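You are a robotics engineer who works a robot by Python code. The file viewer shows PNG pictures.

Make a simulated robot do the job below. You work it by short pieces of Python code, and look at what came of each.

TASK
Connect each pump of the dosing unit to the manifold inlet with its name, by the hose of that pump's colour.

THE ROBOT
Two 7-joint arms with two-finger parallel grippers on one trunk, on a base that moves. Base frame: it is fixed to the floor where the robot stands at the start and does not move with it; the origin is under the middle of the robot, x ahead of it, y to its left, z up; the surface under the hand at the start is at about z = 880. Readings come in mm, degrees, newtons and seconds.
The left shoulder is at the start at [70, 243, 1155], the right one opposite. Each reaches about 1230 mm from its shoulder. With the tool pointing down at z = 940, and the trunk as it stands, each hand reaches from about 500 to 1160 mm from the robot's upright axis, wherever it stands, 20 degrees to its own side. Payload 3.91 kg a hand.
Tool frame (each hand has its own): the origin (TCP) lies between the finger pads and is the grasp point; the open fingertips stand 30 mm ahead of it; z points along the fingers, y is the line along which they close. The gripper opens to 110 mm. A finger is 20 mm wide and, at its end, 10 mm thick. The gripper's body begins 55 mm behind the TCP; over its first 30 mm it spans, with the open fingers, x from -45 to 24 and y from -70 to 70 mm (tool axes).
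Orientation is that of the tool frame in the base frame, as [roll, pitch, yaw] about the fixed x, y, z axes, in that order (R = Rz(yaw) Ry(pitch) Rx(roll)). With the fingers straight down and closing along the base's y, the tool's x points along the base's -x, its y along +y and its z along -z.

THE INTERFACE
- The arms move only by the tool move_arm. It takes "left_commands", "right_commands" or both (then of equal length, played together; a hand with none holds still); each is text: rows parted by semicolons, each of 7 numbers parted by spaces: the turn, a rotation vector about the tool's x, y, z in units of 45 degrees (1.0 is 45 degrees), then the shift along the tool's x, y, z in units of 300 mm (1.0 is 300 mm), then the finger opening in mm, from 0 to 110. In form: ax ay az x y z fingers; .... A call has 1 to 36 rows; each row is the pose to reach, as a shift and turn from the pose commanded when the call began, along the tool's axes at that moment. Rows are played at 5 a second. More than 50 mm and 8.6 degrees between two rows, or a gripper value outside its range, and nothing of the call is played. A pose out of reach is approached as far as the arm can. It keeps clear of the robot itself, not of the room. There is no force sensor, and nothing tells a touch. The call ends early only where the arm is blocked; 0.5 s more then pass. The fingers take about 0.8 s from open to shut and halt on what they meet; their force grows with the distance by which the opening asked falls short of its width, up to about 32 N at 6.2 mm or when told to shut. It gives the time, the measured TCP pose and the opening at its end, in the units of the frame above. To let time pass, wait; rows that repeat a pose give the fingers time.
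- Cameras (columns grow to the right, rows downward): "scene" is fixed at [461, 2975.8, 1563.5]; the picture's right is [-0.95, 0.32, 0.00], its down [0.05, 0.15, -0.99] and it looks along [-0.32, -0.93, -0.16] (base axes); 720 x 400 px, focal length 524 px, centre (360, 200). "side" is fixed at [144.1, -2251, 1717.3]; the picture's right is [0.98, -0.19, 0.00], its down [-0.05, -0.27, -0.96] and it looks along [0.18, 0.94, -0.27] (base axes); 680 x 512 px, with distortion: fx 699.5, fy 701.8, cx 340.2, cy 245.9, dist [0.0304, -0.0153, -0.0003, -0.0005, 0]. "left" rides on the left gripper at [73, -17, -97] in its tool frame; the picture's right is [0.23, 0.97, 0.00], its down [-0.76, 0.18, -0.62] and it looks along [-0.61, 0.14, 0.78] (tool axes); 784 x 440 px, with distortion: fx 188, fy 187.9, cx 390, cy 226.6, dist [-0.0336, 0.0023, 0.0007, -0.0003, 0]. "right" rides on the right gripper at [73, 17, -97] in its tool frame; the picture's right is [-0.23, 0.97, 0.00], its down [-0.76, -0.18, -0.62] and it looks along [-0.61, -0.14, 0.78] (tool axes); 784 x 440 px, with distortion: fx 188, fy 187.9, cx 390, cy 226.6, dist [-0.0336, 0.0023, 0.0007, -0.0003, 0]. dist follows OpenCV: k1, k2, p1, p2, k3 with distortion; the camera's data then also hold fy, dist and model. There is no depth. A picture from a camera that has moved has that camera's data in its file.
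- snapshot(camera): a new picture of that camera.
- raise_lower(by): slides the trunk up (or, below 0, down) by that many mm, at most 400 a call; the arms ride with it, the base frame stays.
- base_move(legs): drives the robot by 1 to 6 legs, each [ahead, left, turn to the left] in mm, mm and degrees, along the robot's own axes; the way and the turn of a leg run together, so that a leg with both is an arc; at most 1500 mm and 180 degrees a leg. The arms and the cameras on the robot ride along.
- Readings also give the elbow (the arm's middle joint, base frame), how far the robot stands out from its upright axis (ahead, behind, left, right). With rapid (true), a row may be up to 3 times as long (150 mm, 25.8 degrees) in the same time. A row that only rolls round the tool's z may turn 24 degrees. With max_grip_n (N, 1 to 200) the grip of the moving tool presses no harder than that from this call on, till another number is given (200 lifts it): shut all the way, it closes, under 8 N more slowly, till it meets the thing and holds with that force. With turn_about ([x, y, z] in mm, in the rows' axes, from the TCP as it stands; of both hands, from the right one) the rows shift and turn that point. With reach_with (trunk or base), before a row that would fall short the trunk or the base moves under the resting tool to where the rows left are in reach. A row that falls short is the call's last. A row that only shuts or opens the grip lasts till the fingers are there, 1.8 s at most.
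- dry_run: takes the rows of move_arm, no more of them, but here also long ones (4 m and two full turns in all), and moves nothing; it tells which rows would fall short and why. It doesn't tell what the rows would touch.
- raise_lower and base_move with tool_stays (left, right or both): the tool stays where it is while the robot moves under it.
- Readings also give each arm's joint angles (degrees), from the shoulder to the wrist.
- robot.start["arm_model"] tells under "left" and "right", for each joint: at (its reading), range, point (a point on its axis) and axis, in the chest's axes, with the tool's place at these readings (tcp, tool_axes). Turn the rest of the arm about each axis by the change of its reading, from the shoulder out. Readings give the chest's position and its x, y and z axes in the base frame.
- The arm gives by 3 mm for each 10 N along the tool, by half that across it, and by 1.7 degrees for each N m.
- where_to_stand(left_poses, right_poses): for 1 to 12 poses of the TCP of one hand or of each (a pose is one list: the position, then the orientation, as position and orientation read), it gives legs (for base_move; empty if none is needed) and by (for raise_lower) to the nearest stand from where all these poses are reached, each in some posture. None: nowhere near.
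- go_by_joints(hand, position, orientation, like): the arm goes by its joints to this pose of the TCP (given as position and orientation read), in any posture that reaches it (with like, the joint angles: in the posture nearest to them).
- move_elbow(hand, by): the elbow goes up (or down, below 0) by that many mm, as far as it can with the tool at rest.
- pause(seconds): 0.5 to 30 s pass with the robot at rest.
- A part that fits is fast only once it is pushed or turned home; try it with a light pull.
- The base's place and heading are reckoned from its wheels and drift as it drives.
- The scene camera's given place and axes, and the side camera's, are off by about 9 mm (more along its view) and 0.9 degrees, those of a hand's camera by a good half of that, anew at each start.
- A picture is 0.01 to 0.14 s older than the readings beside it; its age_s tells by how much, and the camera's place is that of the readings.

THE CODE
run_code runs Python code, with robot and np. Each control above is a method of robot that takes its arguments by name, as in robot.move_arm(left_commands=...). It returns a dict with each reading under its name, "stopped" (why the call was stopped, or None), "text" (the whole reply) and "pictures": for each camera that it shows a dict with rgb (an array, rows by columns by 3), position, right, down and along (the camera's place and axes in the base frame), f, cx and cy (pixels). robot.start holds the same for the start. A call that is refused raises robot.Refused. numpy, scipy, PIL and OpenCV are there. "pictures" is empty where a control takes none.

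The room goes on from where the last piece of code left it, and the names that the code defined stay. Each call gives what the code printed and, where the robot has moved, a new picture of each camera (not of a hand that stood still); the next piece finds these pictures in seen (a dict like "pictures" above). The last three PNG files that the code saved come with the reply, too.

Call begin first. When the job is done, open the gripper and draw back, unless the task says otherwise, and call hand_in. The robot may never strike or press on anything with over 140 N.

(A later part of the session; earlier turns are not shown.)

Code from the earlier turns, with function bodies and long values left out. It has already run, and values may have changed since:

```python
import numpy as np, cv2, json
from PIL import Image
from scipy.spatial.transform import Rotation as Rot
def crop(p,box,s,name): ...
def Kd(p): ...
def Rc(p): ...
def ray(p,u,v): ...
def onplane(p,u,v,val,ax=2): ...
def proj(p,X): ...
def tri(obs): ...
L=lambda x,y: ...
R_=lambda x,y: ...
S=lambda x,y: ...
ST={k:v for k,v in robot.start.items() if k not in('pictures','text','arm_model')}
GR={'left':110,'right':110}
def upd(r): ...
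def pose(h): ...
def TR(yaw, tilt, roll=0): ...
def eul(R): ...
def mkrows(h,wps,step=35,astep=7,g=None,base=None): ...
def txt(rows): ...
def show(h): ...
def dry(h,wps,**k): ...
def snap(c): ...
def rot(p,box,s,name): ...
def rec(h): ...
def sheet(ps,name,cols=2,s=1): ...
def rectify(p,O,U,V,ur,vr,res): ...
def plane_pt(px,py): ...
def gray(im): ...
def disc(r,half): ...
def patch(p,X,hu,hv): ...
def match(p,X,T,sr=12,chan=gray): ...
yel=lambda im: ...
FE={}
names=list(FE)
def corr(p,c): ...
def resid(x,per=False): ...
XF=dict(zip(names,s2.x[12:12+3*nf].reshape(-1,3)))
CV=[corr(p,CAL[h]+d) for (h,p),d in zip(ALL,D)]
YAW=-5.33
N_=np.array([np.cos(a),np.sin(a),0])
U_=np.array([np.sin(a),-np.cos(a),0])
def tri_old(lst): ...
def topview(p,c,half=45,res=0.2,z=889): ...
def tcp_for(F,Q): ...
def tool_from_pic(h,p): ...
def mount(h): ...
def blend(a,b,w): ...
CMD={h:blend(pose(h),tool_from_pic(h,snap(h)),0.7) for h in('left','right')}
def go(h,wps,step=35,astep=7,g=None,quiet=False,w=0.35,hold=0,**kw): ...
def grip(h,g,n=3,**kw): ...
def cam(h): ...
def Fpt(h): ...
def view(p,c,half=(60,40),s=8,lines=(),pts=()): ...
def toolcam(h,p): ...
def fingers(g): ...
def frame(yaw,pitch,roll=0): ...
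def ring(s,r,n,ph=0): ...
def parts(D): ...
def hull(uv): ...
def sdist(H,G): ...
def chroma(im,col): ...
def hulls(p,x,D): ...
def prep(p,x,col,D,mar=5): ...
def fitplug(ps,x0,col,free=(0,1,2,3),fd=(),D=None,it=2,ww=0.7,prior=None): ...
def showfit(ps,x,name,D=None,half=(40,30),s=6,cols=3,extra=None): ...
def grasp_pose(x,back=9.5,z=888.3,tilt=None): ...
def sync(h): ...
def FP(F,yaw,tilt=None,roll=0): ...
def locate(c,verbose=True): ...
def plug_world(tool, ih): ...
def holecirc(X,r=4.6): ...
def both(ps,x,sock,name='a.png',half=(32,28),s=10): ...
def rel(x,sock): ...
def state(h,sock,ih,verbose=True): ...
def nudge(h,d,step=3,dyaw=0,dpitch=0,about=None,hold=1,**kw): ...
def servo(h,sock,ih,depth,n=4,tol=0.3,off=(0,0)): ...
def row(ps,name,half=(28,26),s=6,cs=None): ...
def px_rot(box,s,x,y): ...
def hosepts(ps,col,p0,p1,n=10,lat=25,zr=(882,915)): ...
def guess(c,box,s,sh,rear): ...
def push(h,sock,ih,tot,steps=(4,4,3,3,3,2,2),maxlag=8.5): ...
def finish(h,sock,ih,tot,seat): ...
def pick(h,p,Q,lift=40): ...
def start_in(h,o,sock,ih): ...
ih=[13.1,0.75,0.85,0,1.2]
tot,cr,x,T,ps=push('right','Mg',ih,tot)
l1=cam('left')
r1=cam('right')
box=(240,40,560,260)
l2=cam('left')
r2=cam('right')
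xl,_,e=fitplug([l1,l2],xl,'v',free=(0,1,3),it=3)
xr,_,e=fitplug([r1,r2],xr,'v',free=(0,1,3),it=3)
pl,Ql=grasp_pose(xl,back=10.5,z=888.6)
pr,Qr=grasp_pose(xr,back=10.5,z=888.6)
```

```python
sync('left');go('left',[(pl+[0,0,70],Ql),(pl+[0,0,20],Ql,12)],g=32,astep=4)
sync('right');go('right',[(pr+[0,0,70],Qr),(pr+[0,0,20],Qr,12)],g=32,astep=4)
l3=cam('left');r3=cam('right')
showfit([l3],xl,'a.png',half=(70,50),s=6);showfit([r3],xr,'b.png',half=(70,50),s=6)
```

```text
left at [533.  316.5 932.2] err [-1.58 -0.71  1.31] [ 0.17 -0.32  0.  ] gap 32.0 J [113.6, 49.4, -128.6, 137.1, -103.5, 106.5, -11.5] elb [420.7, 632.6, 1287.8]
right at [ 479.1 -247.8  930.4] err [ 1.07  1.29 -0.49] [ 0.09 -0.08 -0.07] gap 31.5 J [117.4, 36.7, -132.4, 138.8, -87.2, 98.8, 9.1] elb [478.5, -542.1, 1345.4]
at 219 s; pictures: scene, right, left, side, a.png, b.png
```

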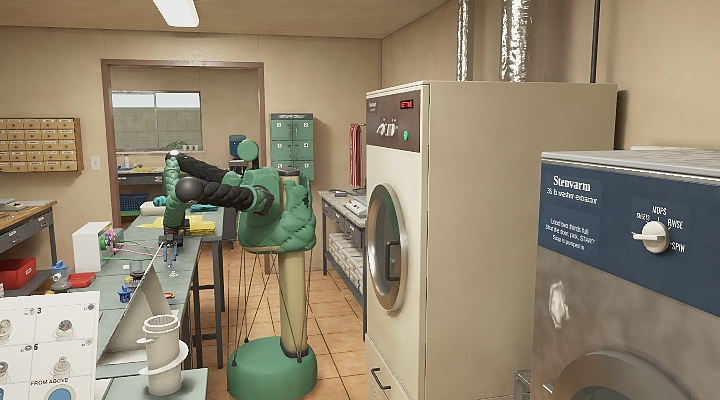

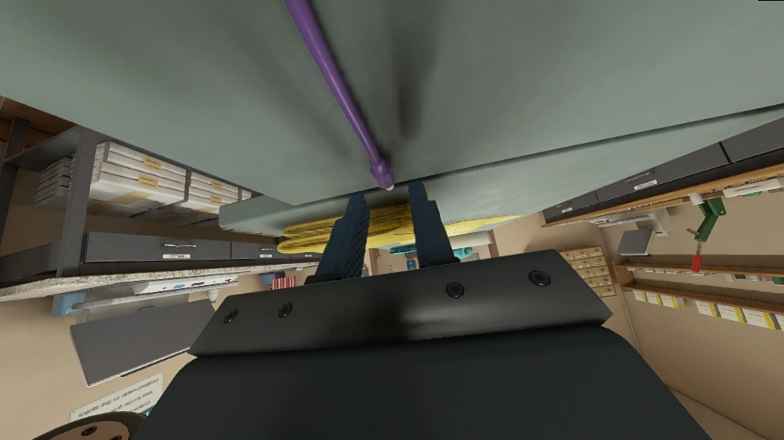

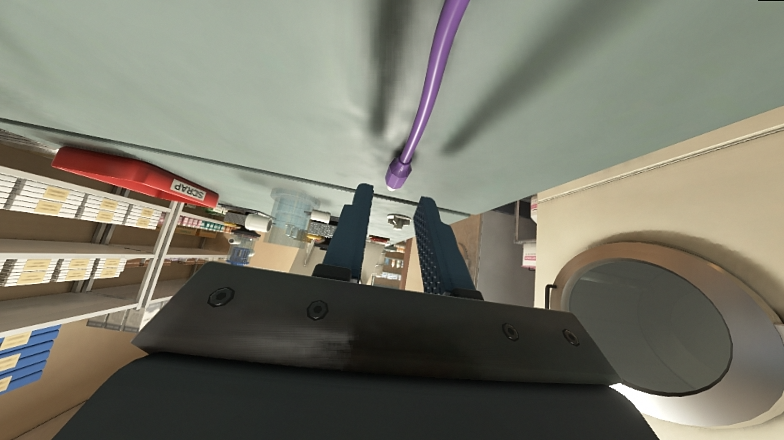

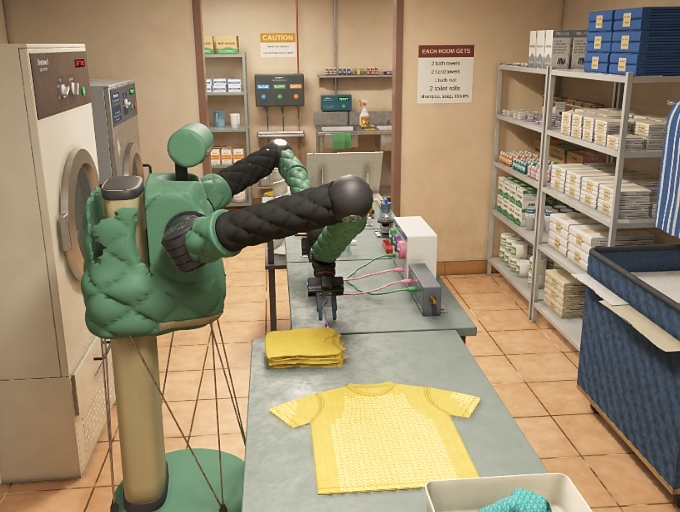

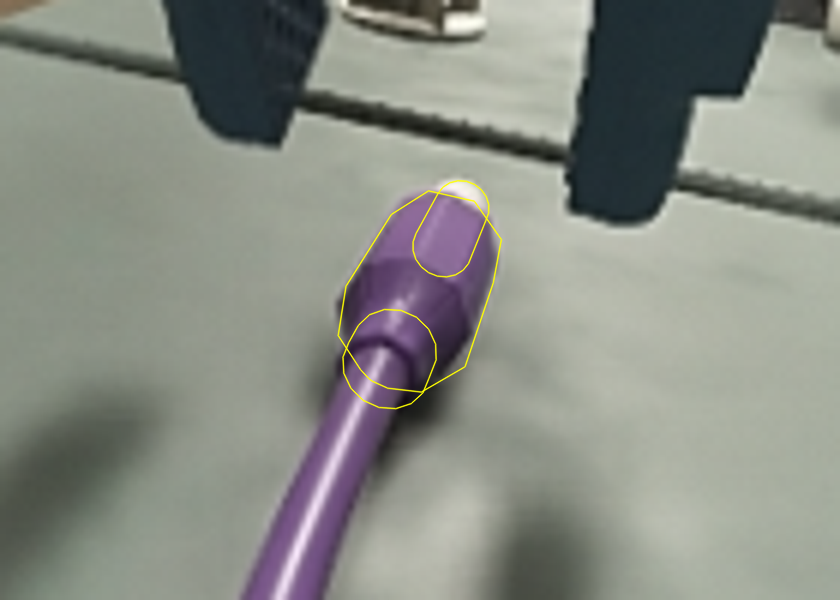

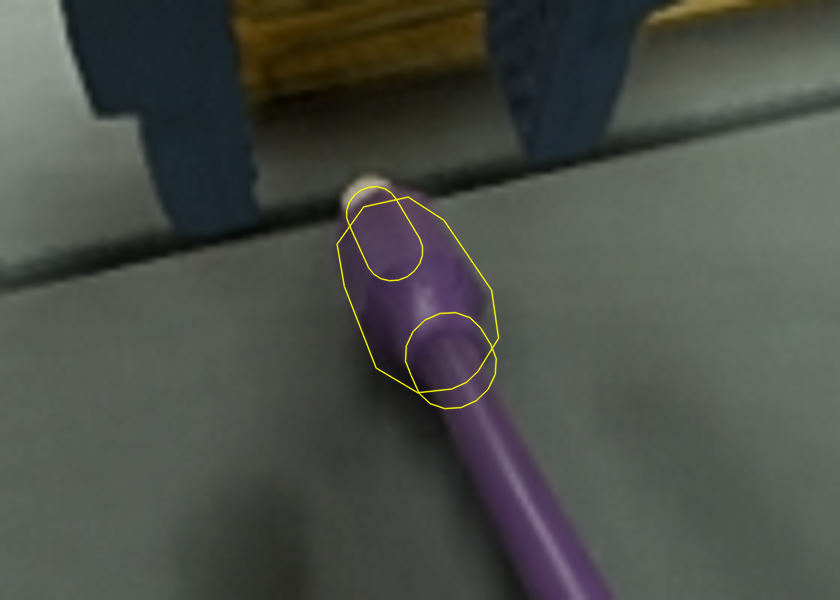

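```python
def down_grip(h,p,Q):
    sync(h);go(h,[(p+[0,0,6],Q,6)])
    sync(h);go(h,[(p,Q,3)])
    grip(h,0,n=2)
    g1=cam(h);print('F',g1['tool'][0]+30*g1['tool'][1][:,2],'aim',p+30*Q[:,2]);return g1
gl=down_grip('left',pl,Ql);gr=down_grip('right',pr+[0,-0.8,0],Qr)
Image.fromarray(np.hstack([view(gl,(390,200),(45,45),7),view(gr,(390,200),(45,45),7)])).save('b.png')
```

```text
left at [532.7 317.5 915.9] err [-1.88  0.29 -0.99] [ 0.12  0.21 -0.03] gap 32.0 J [111.8, 49.0, -129.3, 136.4, -104.9, 105.8, -11.1] elb [430.0, 633.3, 1281.1]
left at [535.2 317.8 910.2] err [ 0.62  0.59 -0.69] [ 0.12  0.21 -0.03] gap 32.0 J [111.2, 48.8, -129.4, 136.1, -105.5, 105.5, -11.0] elb [429.3, 629.4, 1278.9]
left gap 14.3 None
F [538.03 337.57 887.2 ] aim [536.66 337.18 888.6 ]
right at [ 478.9 -249.1  914.6] err [ 0.87  0.79 -2.29] [ 0.09 -0.08 -0.07] gap 31.5 J [115.9, 36.5, -133.0, 138.6, -88.8, 98.3, 9.8] elb [487.4, -543.1, 1340.0]
right at [ 478.6 -249.7  912.8] err [0.57 0.19 1.91] [-0.39  0.18 -0.07] gap 31.5 J [115.4, 36.2, -133.3, 138.3, -89.1, 98.4, 9.8] elb [490.1, -538.4, 1334.6]
right gap 14.4 None
F [ 474.32 -272.6   889.94] aim [ 476.22 -269.88  888.6 ]
at 225 s; pictures: scene, right, left, side, b.png
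```

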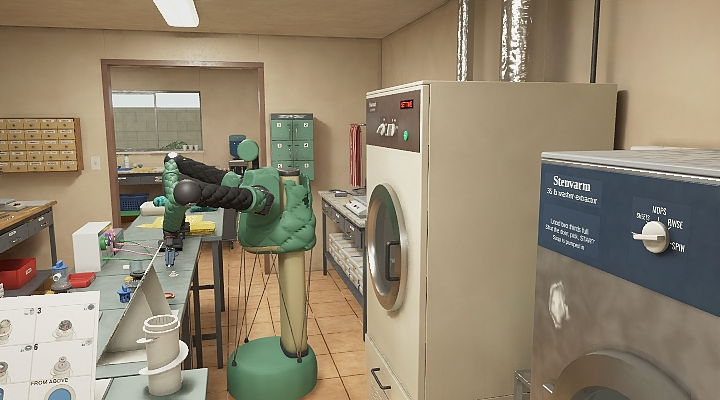

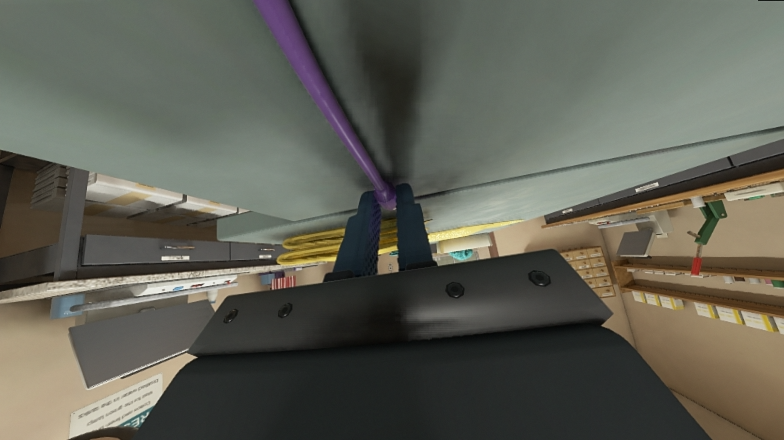

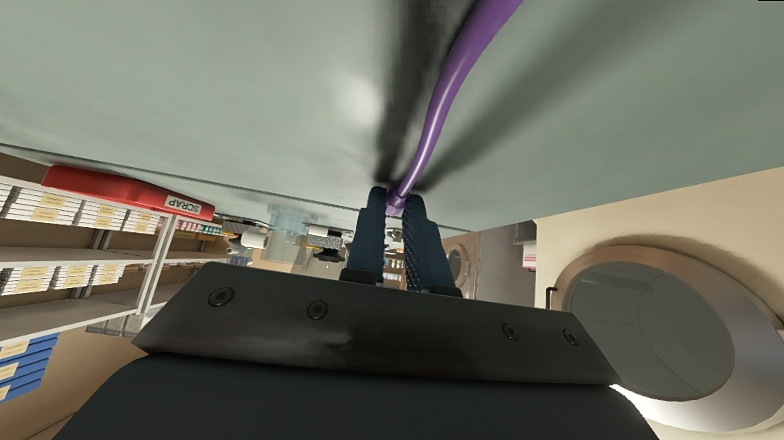

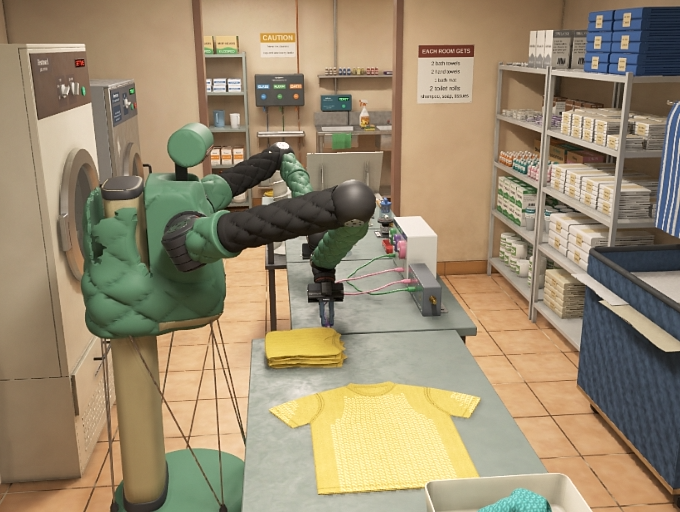

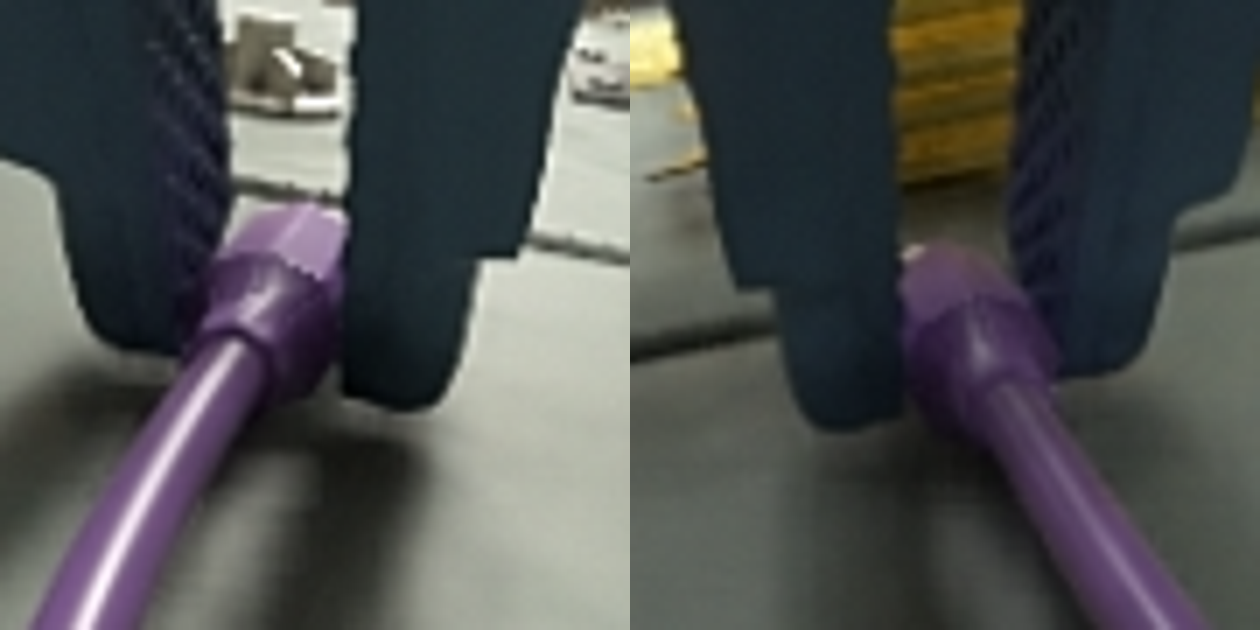

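```python
def go2(wl,wr,step=22,astep=4.5):
    rows={'left':[],'right':[]};prev=dict(CMD)
    for a,b in zip(wl,wr):
        n=1
        for h,w in(('left',a),('right',b)):
            n=max(n,int(np.ceil(np.linalg.norm(w[0]-prev[h][0])/step)),int(np.ceil(np.degrees(Rot.from_matrix(prev[h][1].T@w[1]).magnitude())/astep)))
        for h,w in(('left',a),('right',b)):
            p0,Q0=CMD[h]
            for i in range(1,n+1):
                pi,Qi=blend(prev[h],w,i/n)
                rows[h].append(np.r_[np.degrees(Rot.from_matrix(Q0.T@Qi).as_rotvec())/45,Q0.T@(pi-p0)/300,GR[h]])
            prev[h]=w
    assert len(rows['left'])<=36,len(rows['left'])
    d=robot.dry_run(left_commands=txt(rows['left']),right_commands=txt(rows['right']))['text'];print(d)
    if 'every row is in reach' not in d: return
    r=upd(robot.move_arm(left_commands=txt(rows['left']),right_commands=txt(rows['right'])));print('stopped',r['stopped'])
    for h in rows:
        sync(h);print(h,'F',Fpt(h),'err',CMD[h][0]-prev[h][0],'gap',ST[h+'_finger_gap'],ST[h+'_joint angles'])
sync('left');sync('right')
go2([FP([538,335,915],84),FP([540,330,1000],84),FP([610,310,1030],55)],[FP([475,-270,915],-95),FP([480,-262,1000],-95),FP([560,-250,1030],-65)],step=14)
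```

```text
every row is in reach
stopped None
left F [ 608.55  308.77 1031.11] err [-1.66 -1.05  1.13] gap 14.3 [124.5, 51.8, -123.1, 137.5, -109.9, 101.3, -45.2]
right F [ 561.25 -249.32 1029.57] err [ 1.35  0.72 -0.42] gap 14.4 [128.5, 39.2, -126.0, 138.4, -95.4, 100.8, -25.2]
at 229 s; pictures: scene, right, left, side
```

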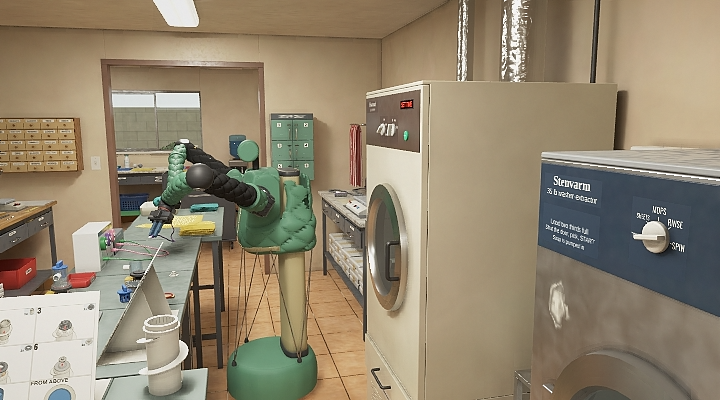

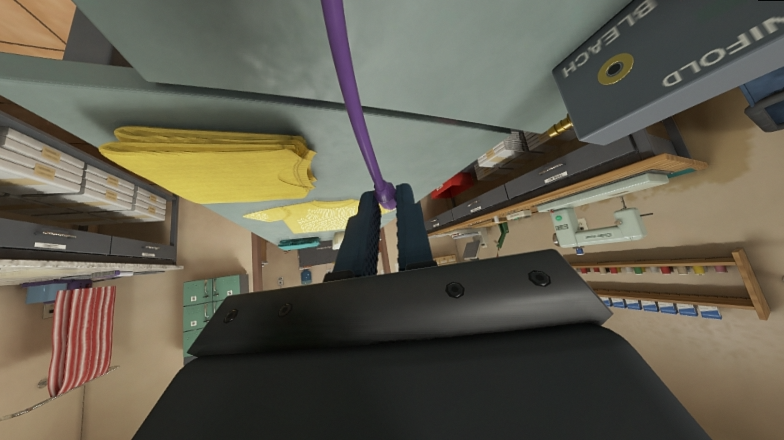

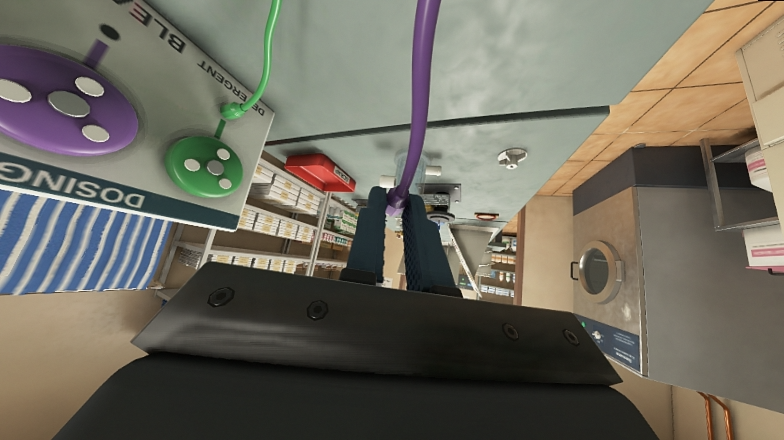

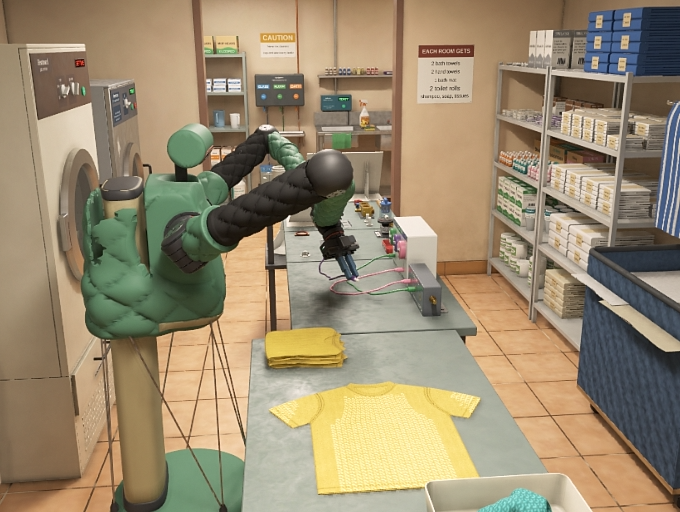

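```python
go2([FP([680,260,1030],25),FP([735,205,1015],0),FP([755,192,990],YAW)],[FP([640,-225,1030],-35),FP([700,-150,1020],-10),FP([735,-40,1000],5)],step=16)
go2([FP(XF['Dv']-48*N_,YAW)],[FP([752,22,968],12)],step=10)
cl=locate(cam('left'));cr=locate(cam('right'))
ihl=[10.5,0.75,0.3,0,0]
x=plug_world(cl['tool'],ihl);rel(x,'Dv');both([cl,cr],x,'Dv')
ihr=[10.3,0.75,-0.6,0,0]
x=plug_world(cr['tool'],ihr);both([cr,cl],x,None,'b.png')
```

```text
every row is in reach
stopped None
left F [756.46 194.08 987.65] err [ 1.41  2.1  -2.39] gap 14.3 [118.2, 50.3, -123.7, 127.3, -127.9, 59.2, -94.5]
right F [734.62 -38.   999.92] err [-0.45  1.93 -0.15] gap 14.4 [120.5, 31.1, -122.7, 125.8, -124.7, 63.2, -78.3]
every row is in reach
stopped None
left F [779.83 187.47 930.5 ] err [-0.39  0.7   0.73] gap 14.3 [113.2, 47.5, -124.8, 123.6, -132.8, 57.4, -92.1]
right F [751.79  21.22 967.68] err [-0.17 -0.75 -0.27] gap 14.4 [116.7, 25.9, -122.0, 121.2, -127.0, 58.8, -81.2]
left n 3 shift [-0.05  0.03 -0.66] [0.01 0.01 0.02] med px 0.009
right n 11 shift [ 0.44 -0.1  -0.52] [0.01 0.06 0.1 ] med px 0.019
shoulder(in,left,up) [-38.35   1.28  -0.12] tip [-21.85   1.32  -0.27] dyaw 0.1 pitch -0.5
at 237 s; pictures: scene, right, left, side, a.png, b.png
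```

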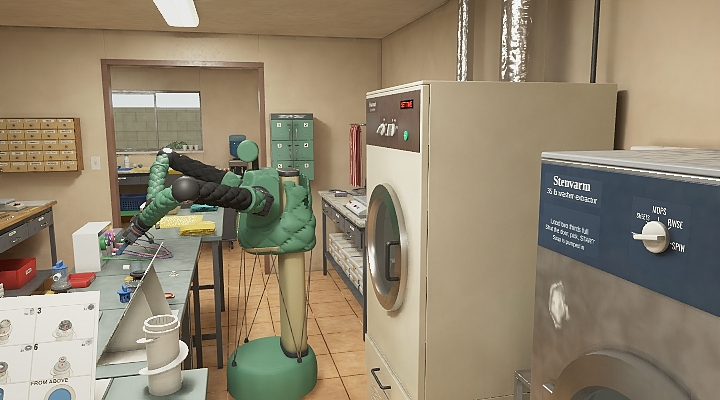

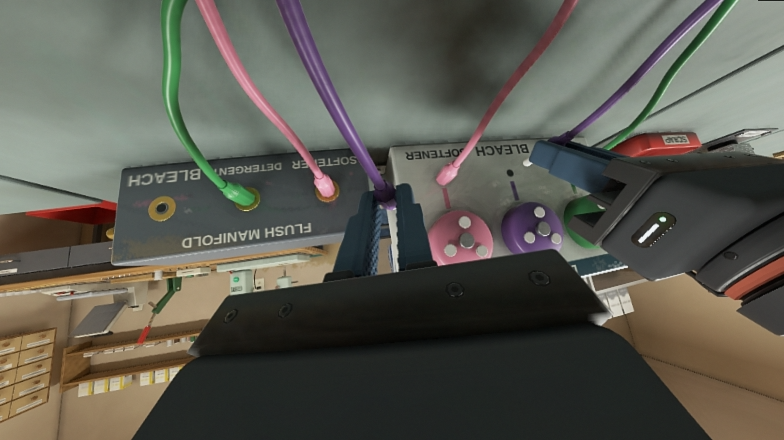

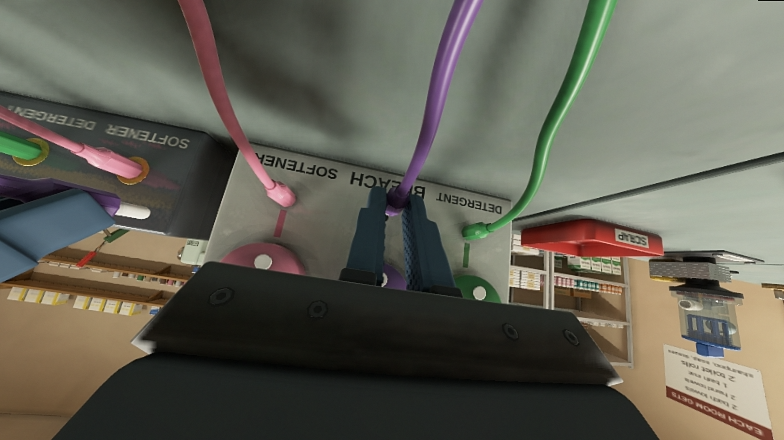

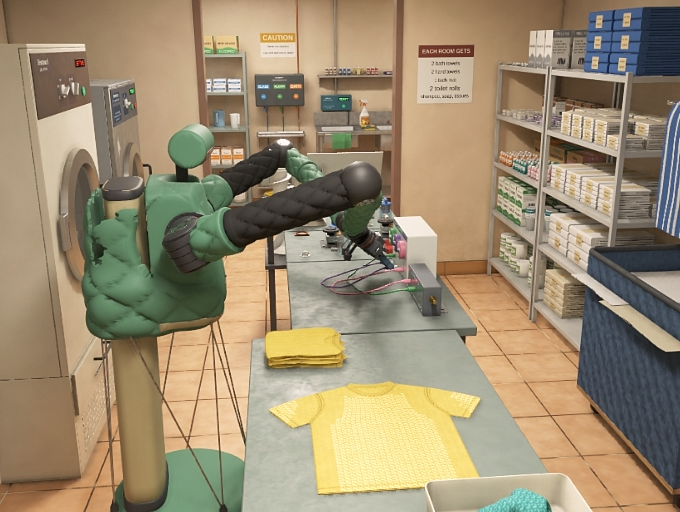

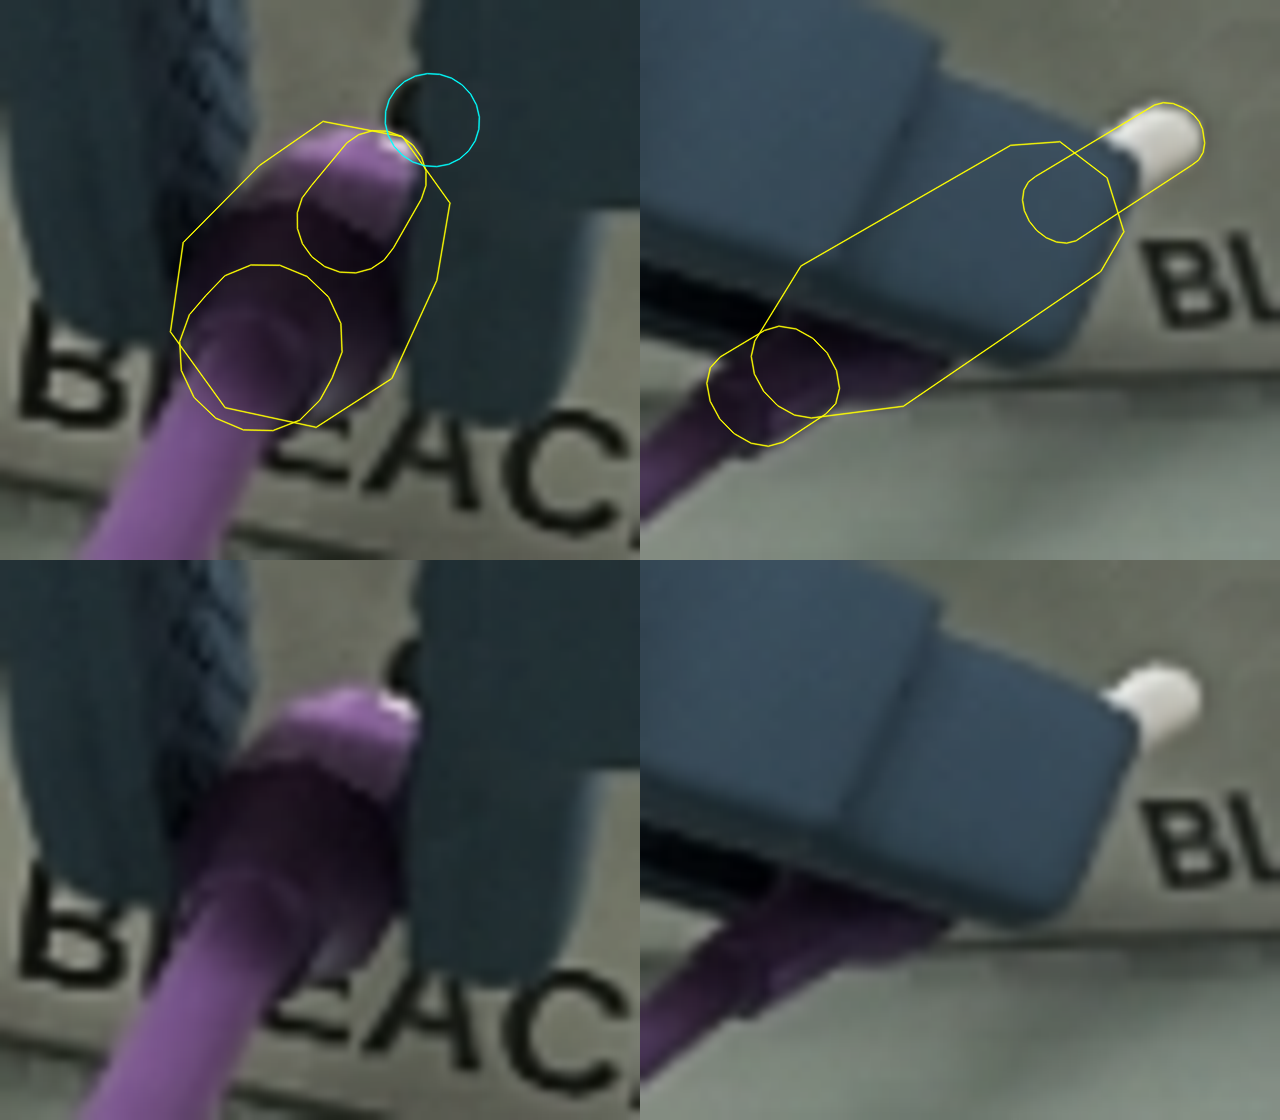

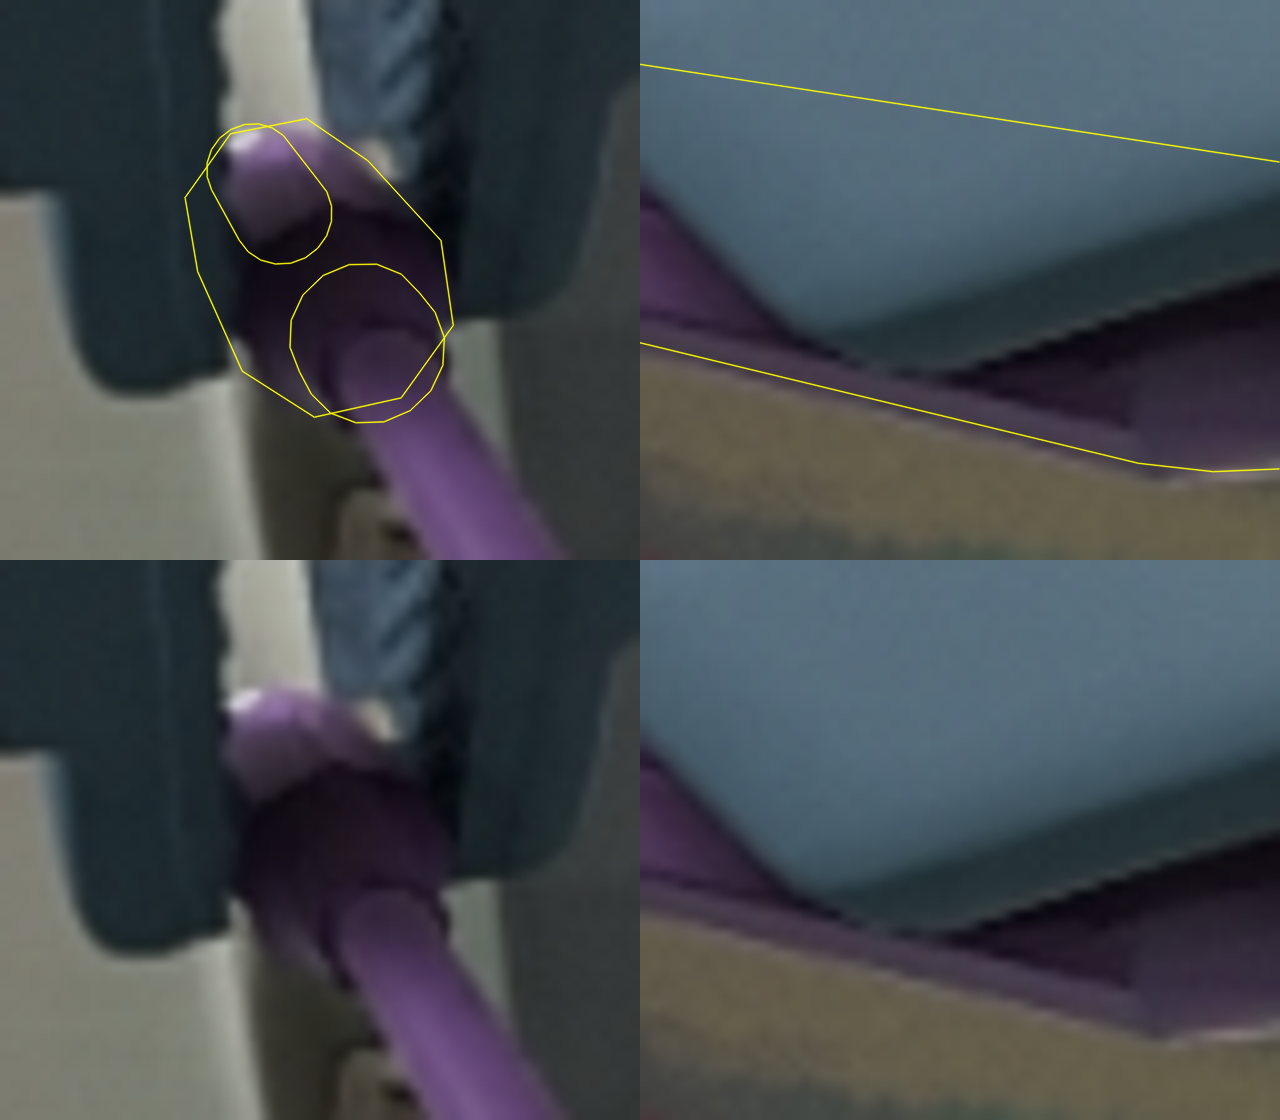

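```python
def addfeat(n,ref,X,hu,hv):
    XF[n]=X;FE[n]=(X,cv2.GaussianBlur(gray(patch(ref,X,hu,hv)),(0,0),1.5),gray);names.append(n)
for i,u in enumerate(np.arange(-212,35,18.)):
    X=XF['Dp']+u*U_;X[2]=897;addfeat('s%d'%i,CV[0],X,10,9)
dM=np.mean([(XF['u%d'%k]-XF['Mp'])@N_ for k in range(1,7)]);print('manifold face behind ring',dM)
for i,u in enumerate(np.arange(-26,190,18.)):
    X=XF['Mp']+u*U_+dM*N_;X[2]=897;addfeat('w%d'%i,CV[10],X,10,9)
for i,u in enumerate(np.arange(30,135,20.)):
    X=XF['Mp']+u*U_+dM*N_;X[2]=966.7;addfeat('x%d'%i,CV[10],X,10,8)
cl=locate(cam('left'));cr=locate(cam('right'))
ihl=[10.3,0.75,0.3,0,0]
x=plug_world(cl['tool'],ihl);rel(x,'Dv')
tot=start_in('left','right','Dv',ihl)
```

```text
manifold face behind ring 0.21159107701438643
left n 15 shift [-0.19  0.06 -0.38] [0.   0.03 0.07] med px 0.048
right n 32 shift [ 0.23 -0.19 -0.23] [0.06 0.11 0.14] med px 0.06
shoulder(in,left,up) [-38.69   1.35   0.19] tip [-22.19   1.4    0.04] dyaw 0.2 pitch -0.5
tip(in,left,up) [-22.19   1.4    0.04] dyaw 0.15 pitch -0.51 gap 14.3
tip(in,left,up) [-2.99 -0.67  0.97] dyaw 0.16 pitch -0.02 gap 14.3
tip(in,left,up) [-2.4  -0.2   0.05] dyaw 0.17 pitch 0.01 gap 14.3
right n 32 shift [ 0.17 -0.11 -0.41] [0.03 0.09 0.13] med px 0.062
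cmd 5.097506409575653
tip(in,left,up) [4.15 0.31 0.12] dyaw 0.18 pitch 0.11 gap 14.3
right n 32 shift [ 0.13 -0.21 -0.32] [0.03 0.09 0.14] med px 0.056
at 240 s; pictures: scene, left, side, b.png, a.png
```

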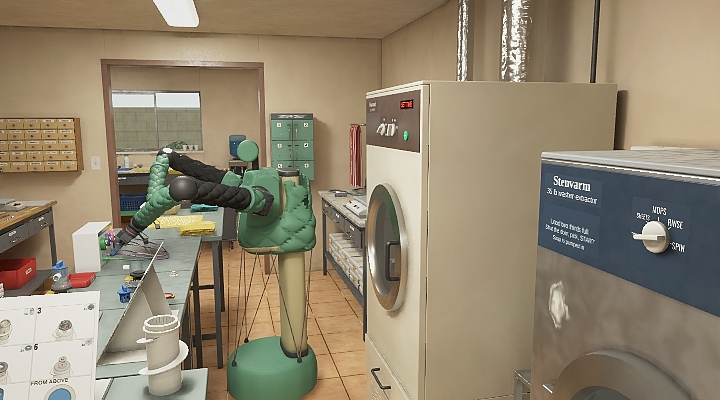

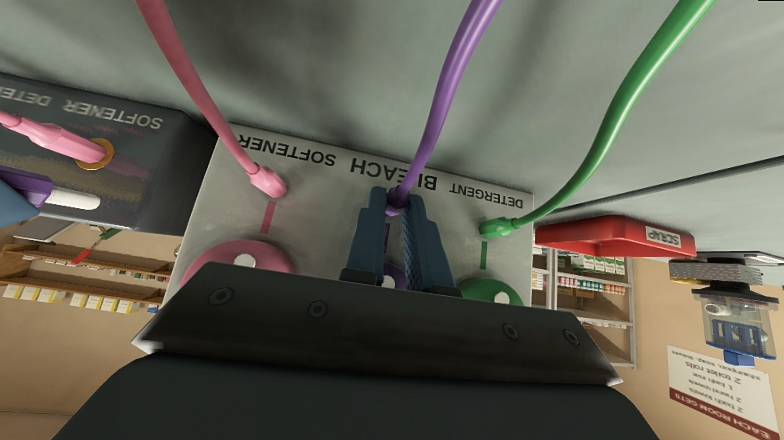

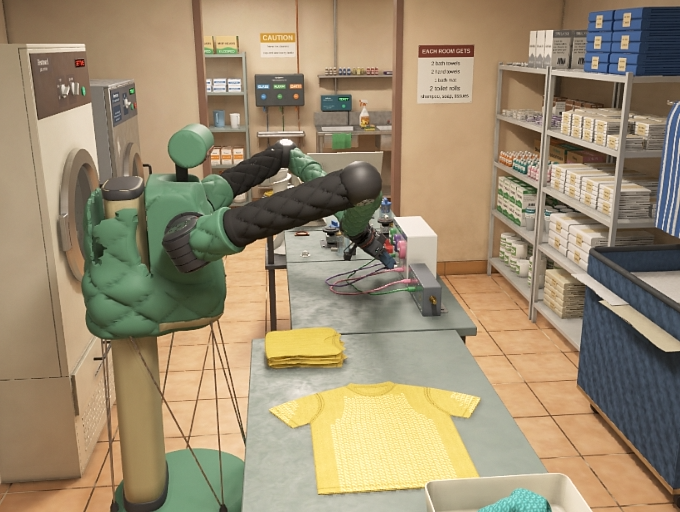

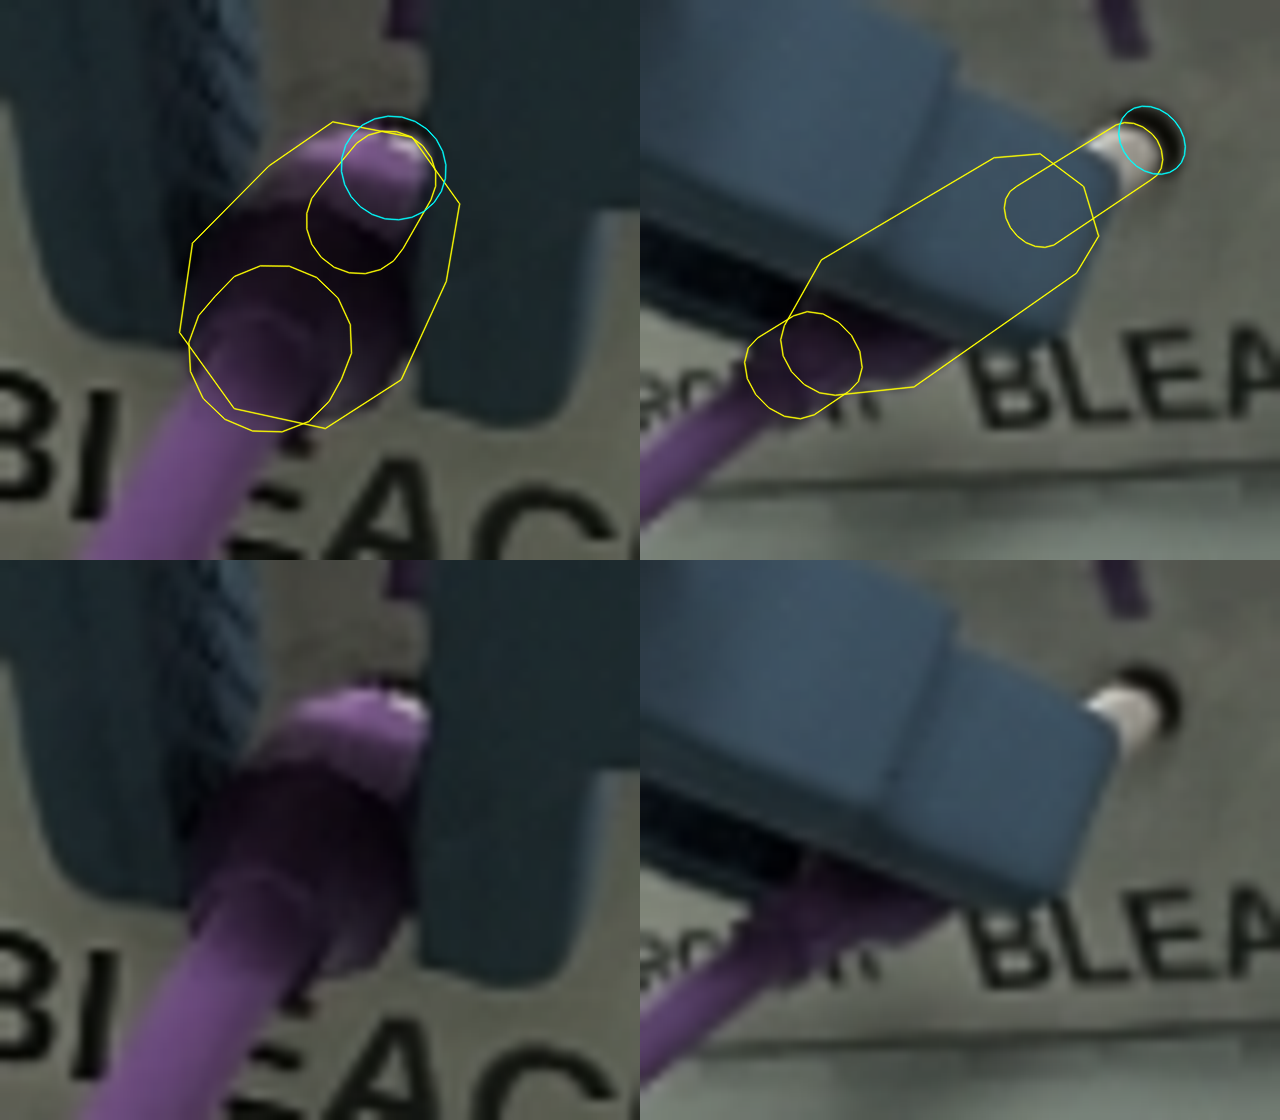

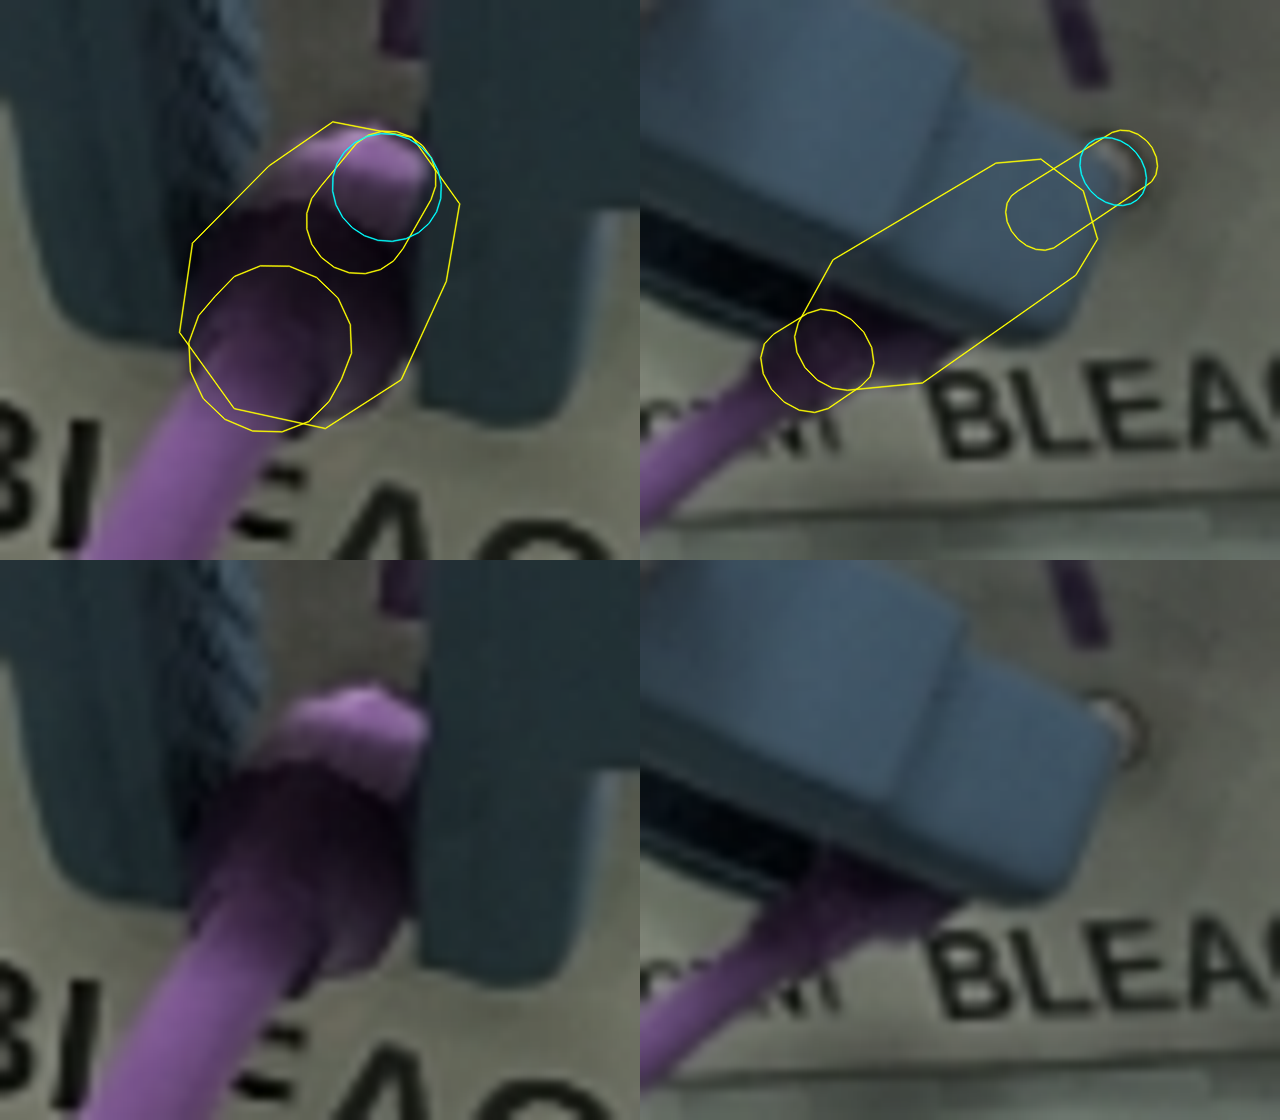

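```python
tot,cl,x,T,ps=push('left','Dv',ihl,tot-0.5,steps=(4,4,3,3,3,2))
cr=locate(cam('right'));both([cl,cr],x,'Dv');row(ps,'b.png',s=4,cs=[(393,200)]*9)
```

```text
cmd depth 8.6 tip(in,left,up) [7.92 0.34 0.11] dyaw -0.07 pitch 0.13 gap 14.3
cmd depth 12.6 tip(in,left,up) [10.41  0.3   0.09] dyaw 0.11 pitch -0.03 gap 14.3
cmd depth 15.6 tip(in,left,up) [11.95  0.28  0.08] dyaw 0.04 pitch -0.02 gap 14.3
cmd depth 18.6 tip(in,left,up) [15.47  0.34  0.03] dyaw -0.03 pitch -0.18 gap 14.3
cmd depth 21.6 tip(in,left,up) [16.71  0.33  0.05] dyaw 0.02 pitch -0.35 gap 14.3
cmd depth 23.6 tip(in,left,up) [16.67  0.33  0.05] dyaw 0.12 pitch -0.43 gap 14.3
right n 34 shift [0.54 0.26 0.08] [0.09 0.02 0.03] med px 0.065
at 245 s; pictures: scene, left, side, a.png, b.png
```

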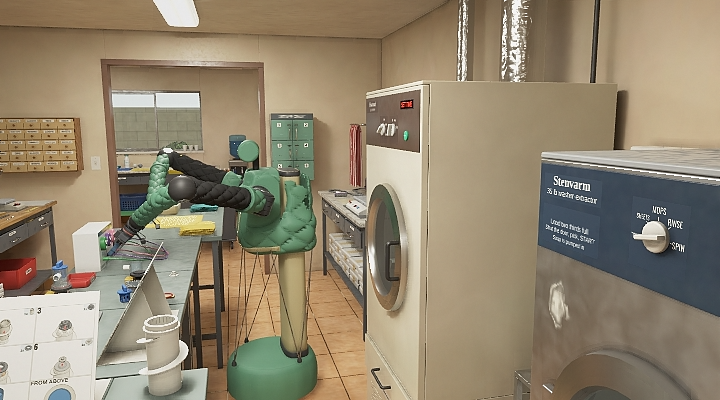

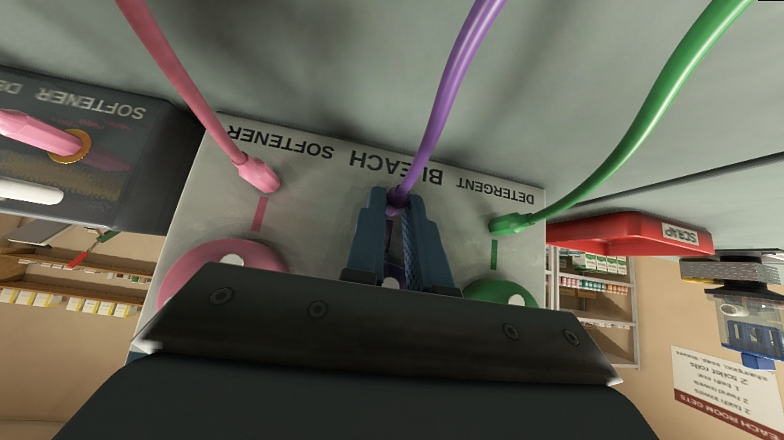

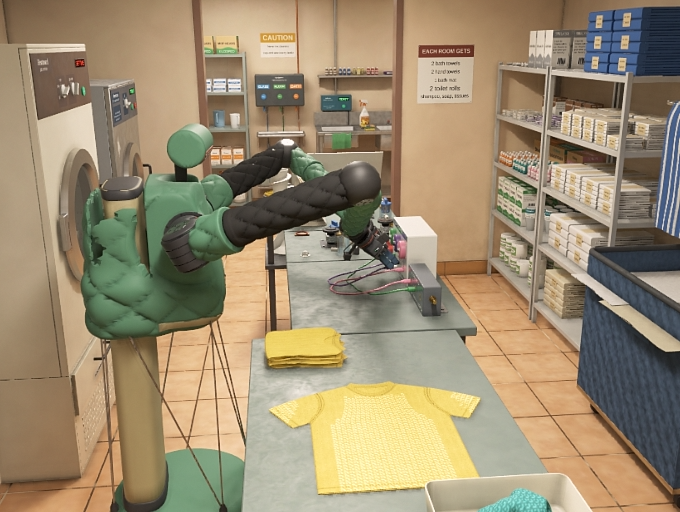

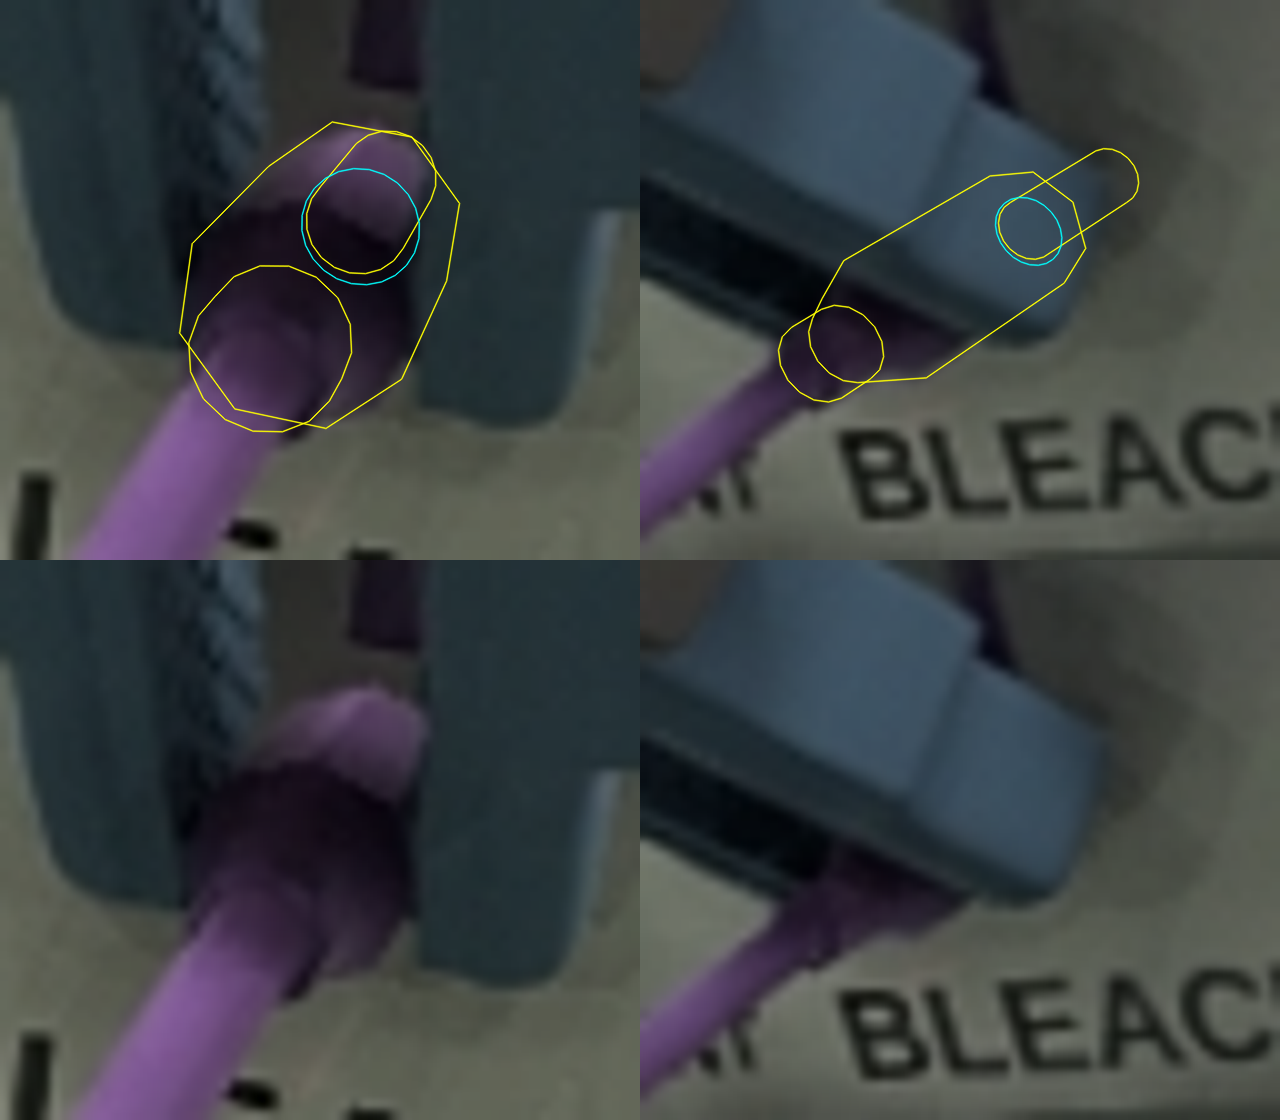

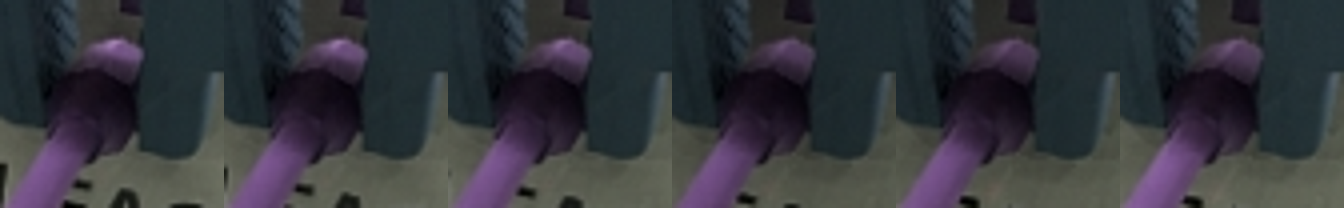

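```python
finish('left','Dv',ihl,tot,T[0])
import shutil;shutil.copy('a.png','c.png')
sync('right')
go('right',[FP([740,-20,990],0),FP([730,-185,985],YAW),FP(XF['Mv']-48*N_,YAW)],step=14,astep=4)
sync('left')
go('left',[FP([750,120,1015],-15),FP([745,-32,985],-25)],g=0,step=25)
cr=locate(cam('right'));cl=locate(cam('left'))
x=plug_world(cr['tool'],ihr);rel(x,'Mv');both([cr,cl],x,'Mv')
```

```text
cmd depth 16.7 tip(in,left,up) [16.76  0.32  0.27] dyaw 0.02 pitch 0.07 gap 14.3
cmd depth 14.7 tip(in,left,up) [16.58  0.33  0.5 ] dyaw -0.09 pitch 0.46 gap 14.3
cmd depth 20.2 tip(in,left,up) [16.62  0.33  0.44] dyaw -0.08 pitch -0.06 gap 14.3
cmd depth 17.2 tip(in,left,up) [16.71  0.35  0.46] dyaw 0.00 pitch 0.20 gap 14.3
left gap 34.2 None
left at [759.1 187.4 991.4] err [-2.27 -0.04 -1.72] [ 0.03 -0.06 -0.07] gap 34.2 J [115.9, 48.0, -123.7, 124.0, -129.3, 58.0, -94.3] elb [425.9, 625.8, 1309.2]
right n 34 shift [0.54 0.29 0.17] [0.1  0.02 0.03] med px 0.057
left n 17 shift [ 0.01 -0.59  0.42] [-0.04  0.08  0.1 ] med px 0.045
right at [ 726.8 -189.3  952. ] err [ 0.98  0.52 -0.73] [ 0.15 -0.01 -0.14] gap 14.5 J [112.3, 46.8, -124.2, 127.6, -134.6, 67.4, -79.9] elb [439.7, -614.9, 1292.9]
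left at [ 726.6  -23.4 1009.2] err [-0.21  0.12  1.91] [ 0.07 -0.03  0.27] gap 0.2 J [114.2, 30.5, -117.4, 122.0, -125.8, 53.3, -96.2] elb [517.4, 487.1, 1341.5]
right n 22 shift [ 0.18 -1.58 -0.24] [-0.03  0.21  0.1 ] med px 0.062
left n 30 shift [-0.74 -1.27 -0.93] [-0.01  0.12  0.03] med px 0.036
shoulder(in,left,up) [-36.74  -0.79  -1.71] tip [-20.24  -0.72  -1.66] dyaw 0.2 pitch 0.2
at 260 s; pictures: scene, right, left, side, c.png, a.png
```

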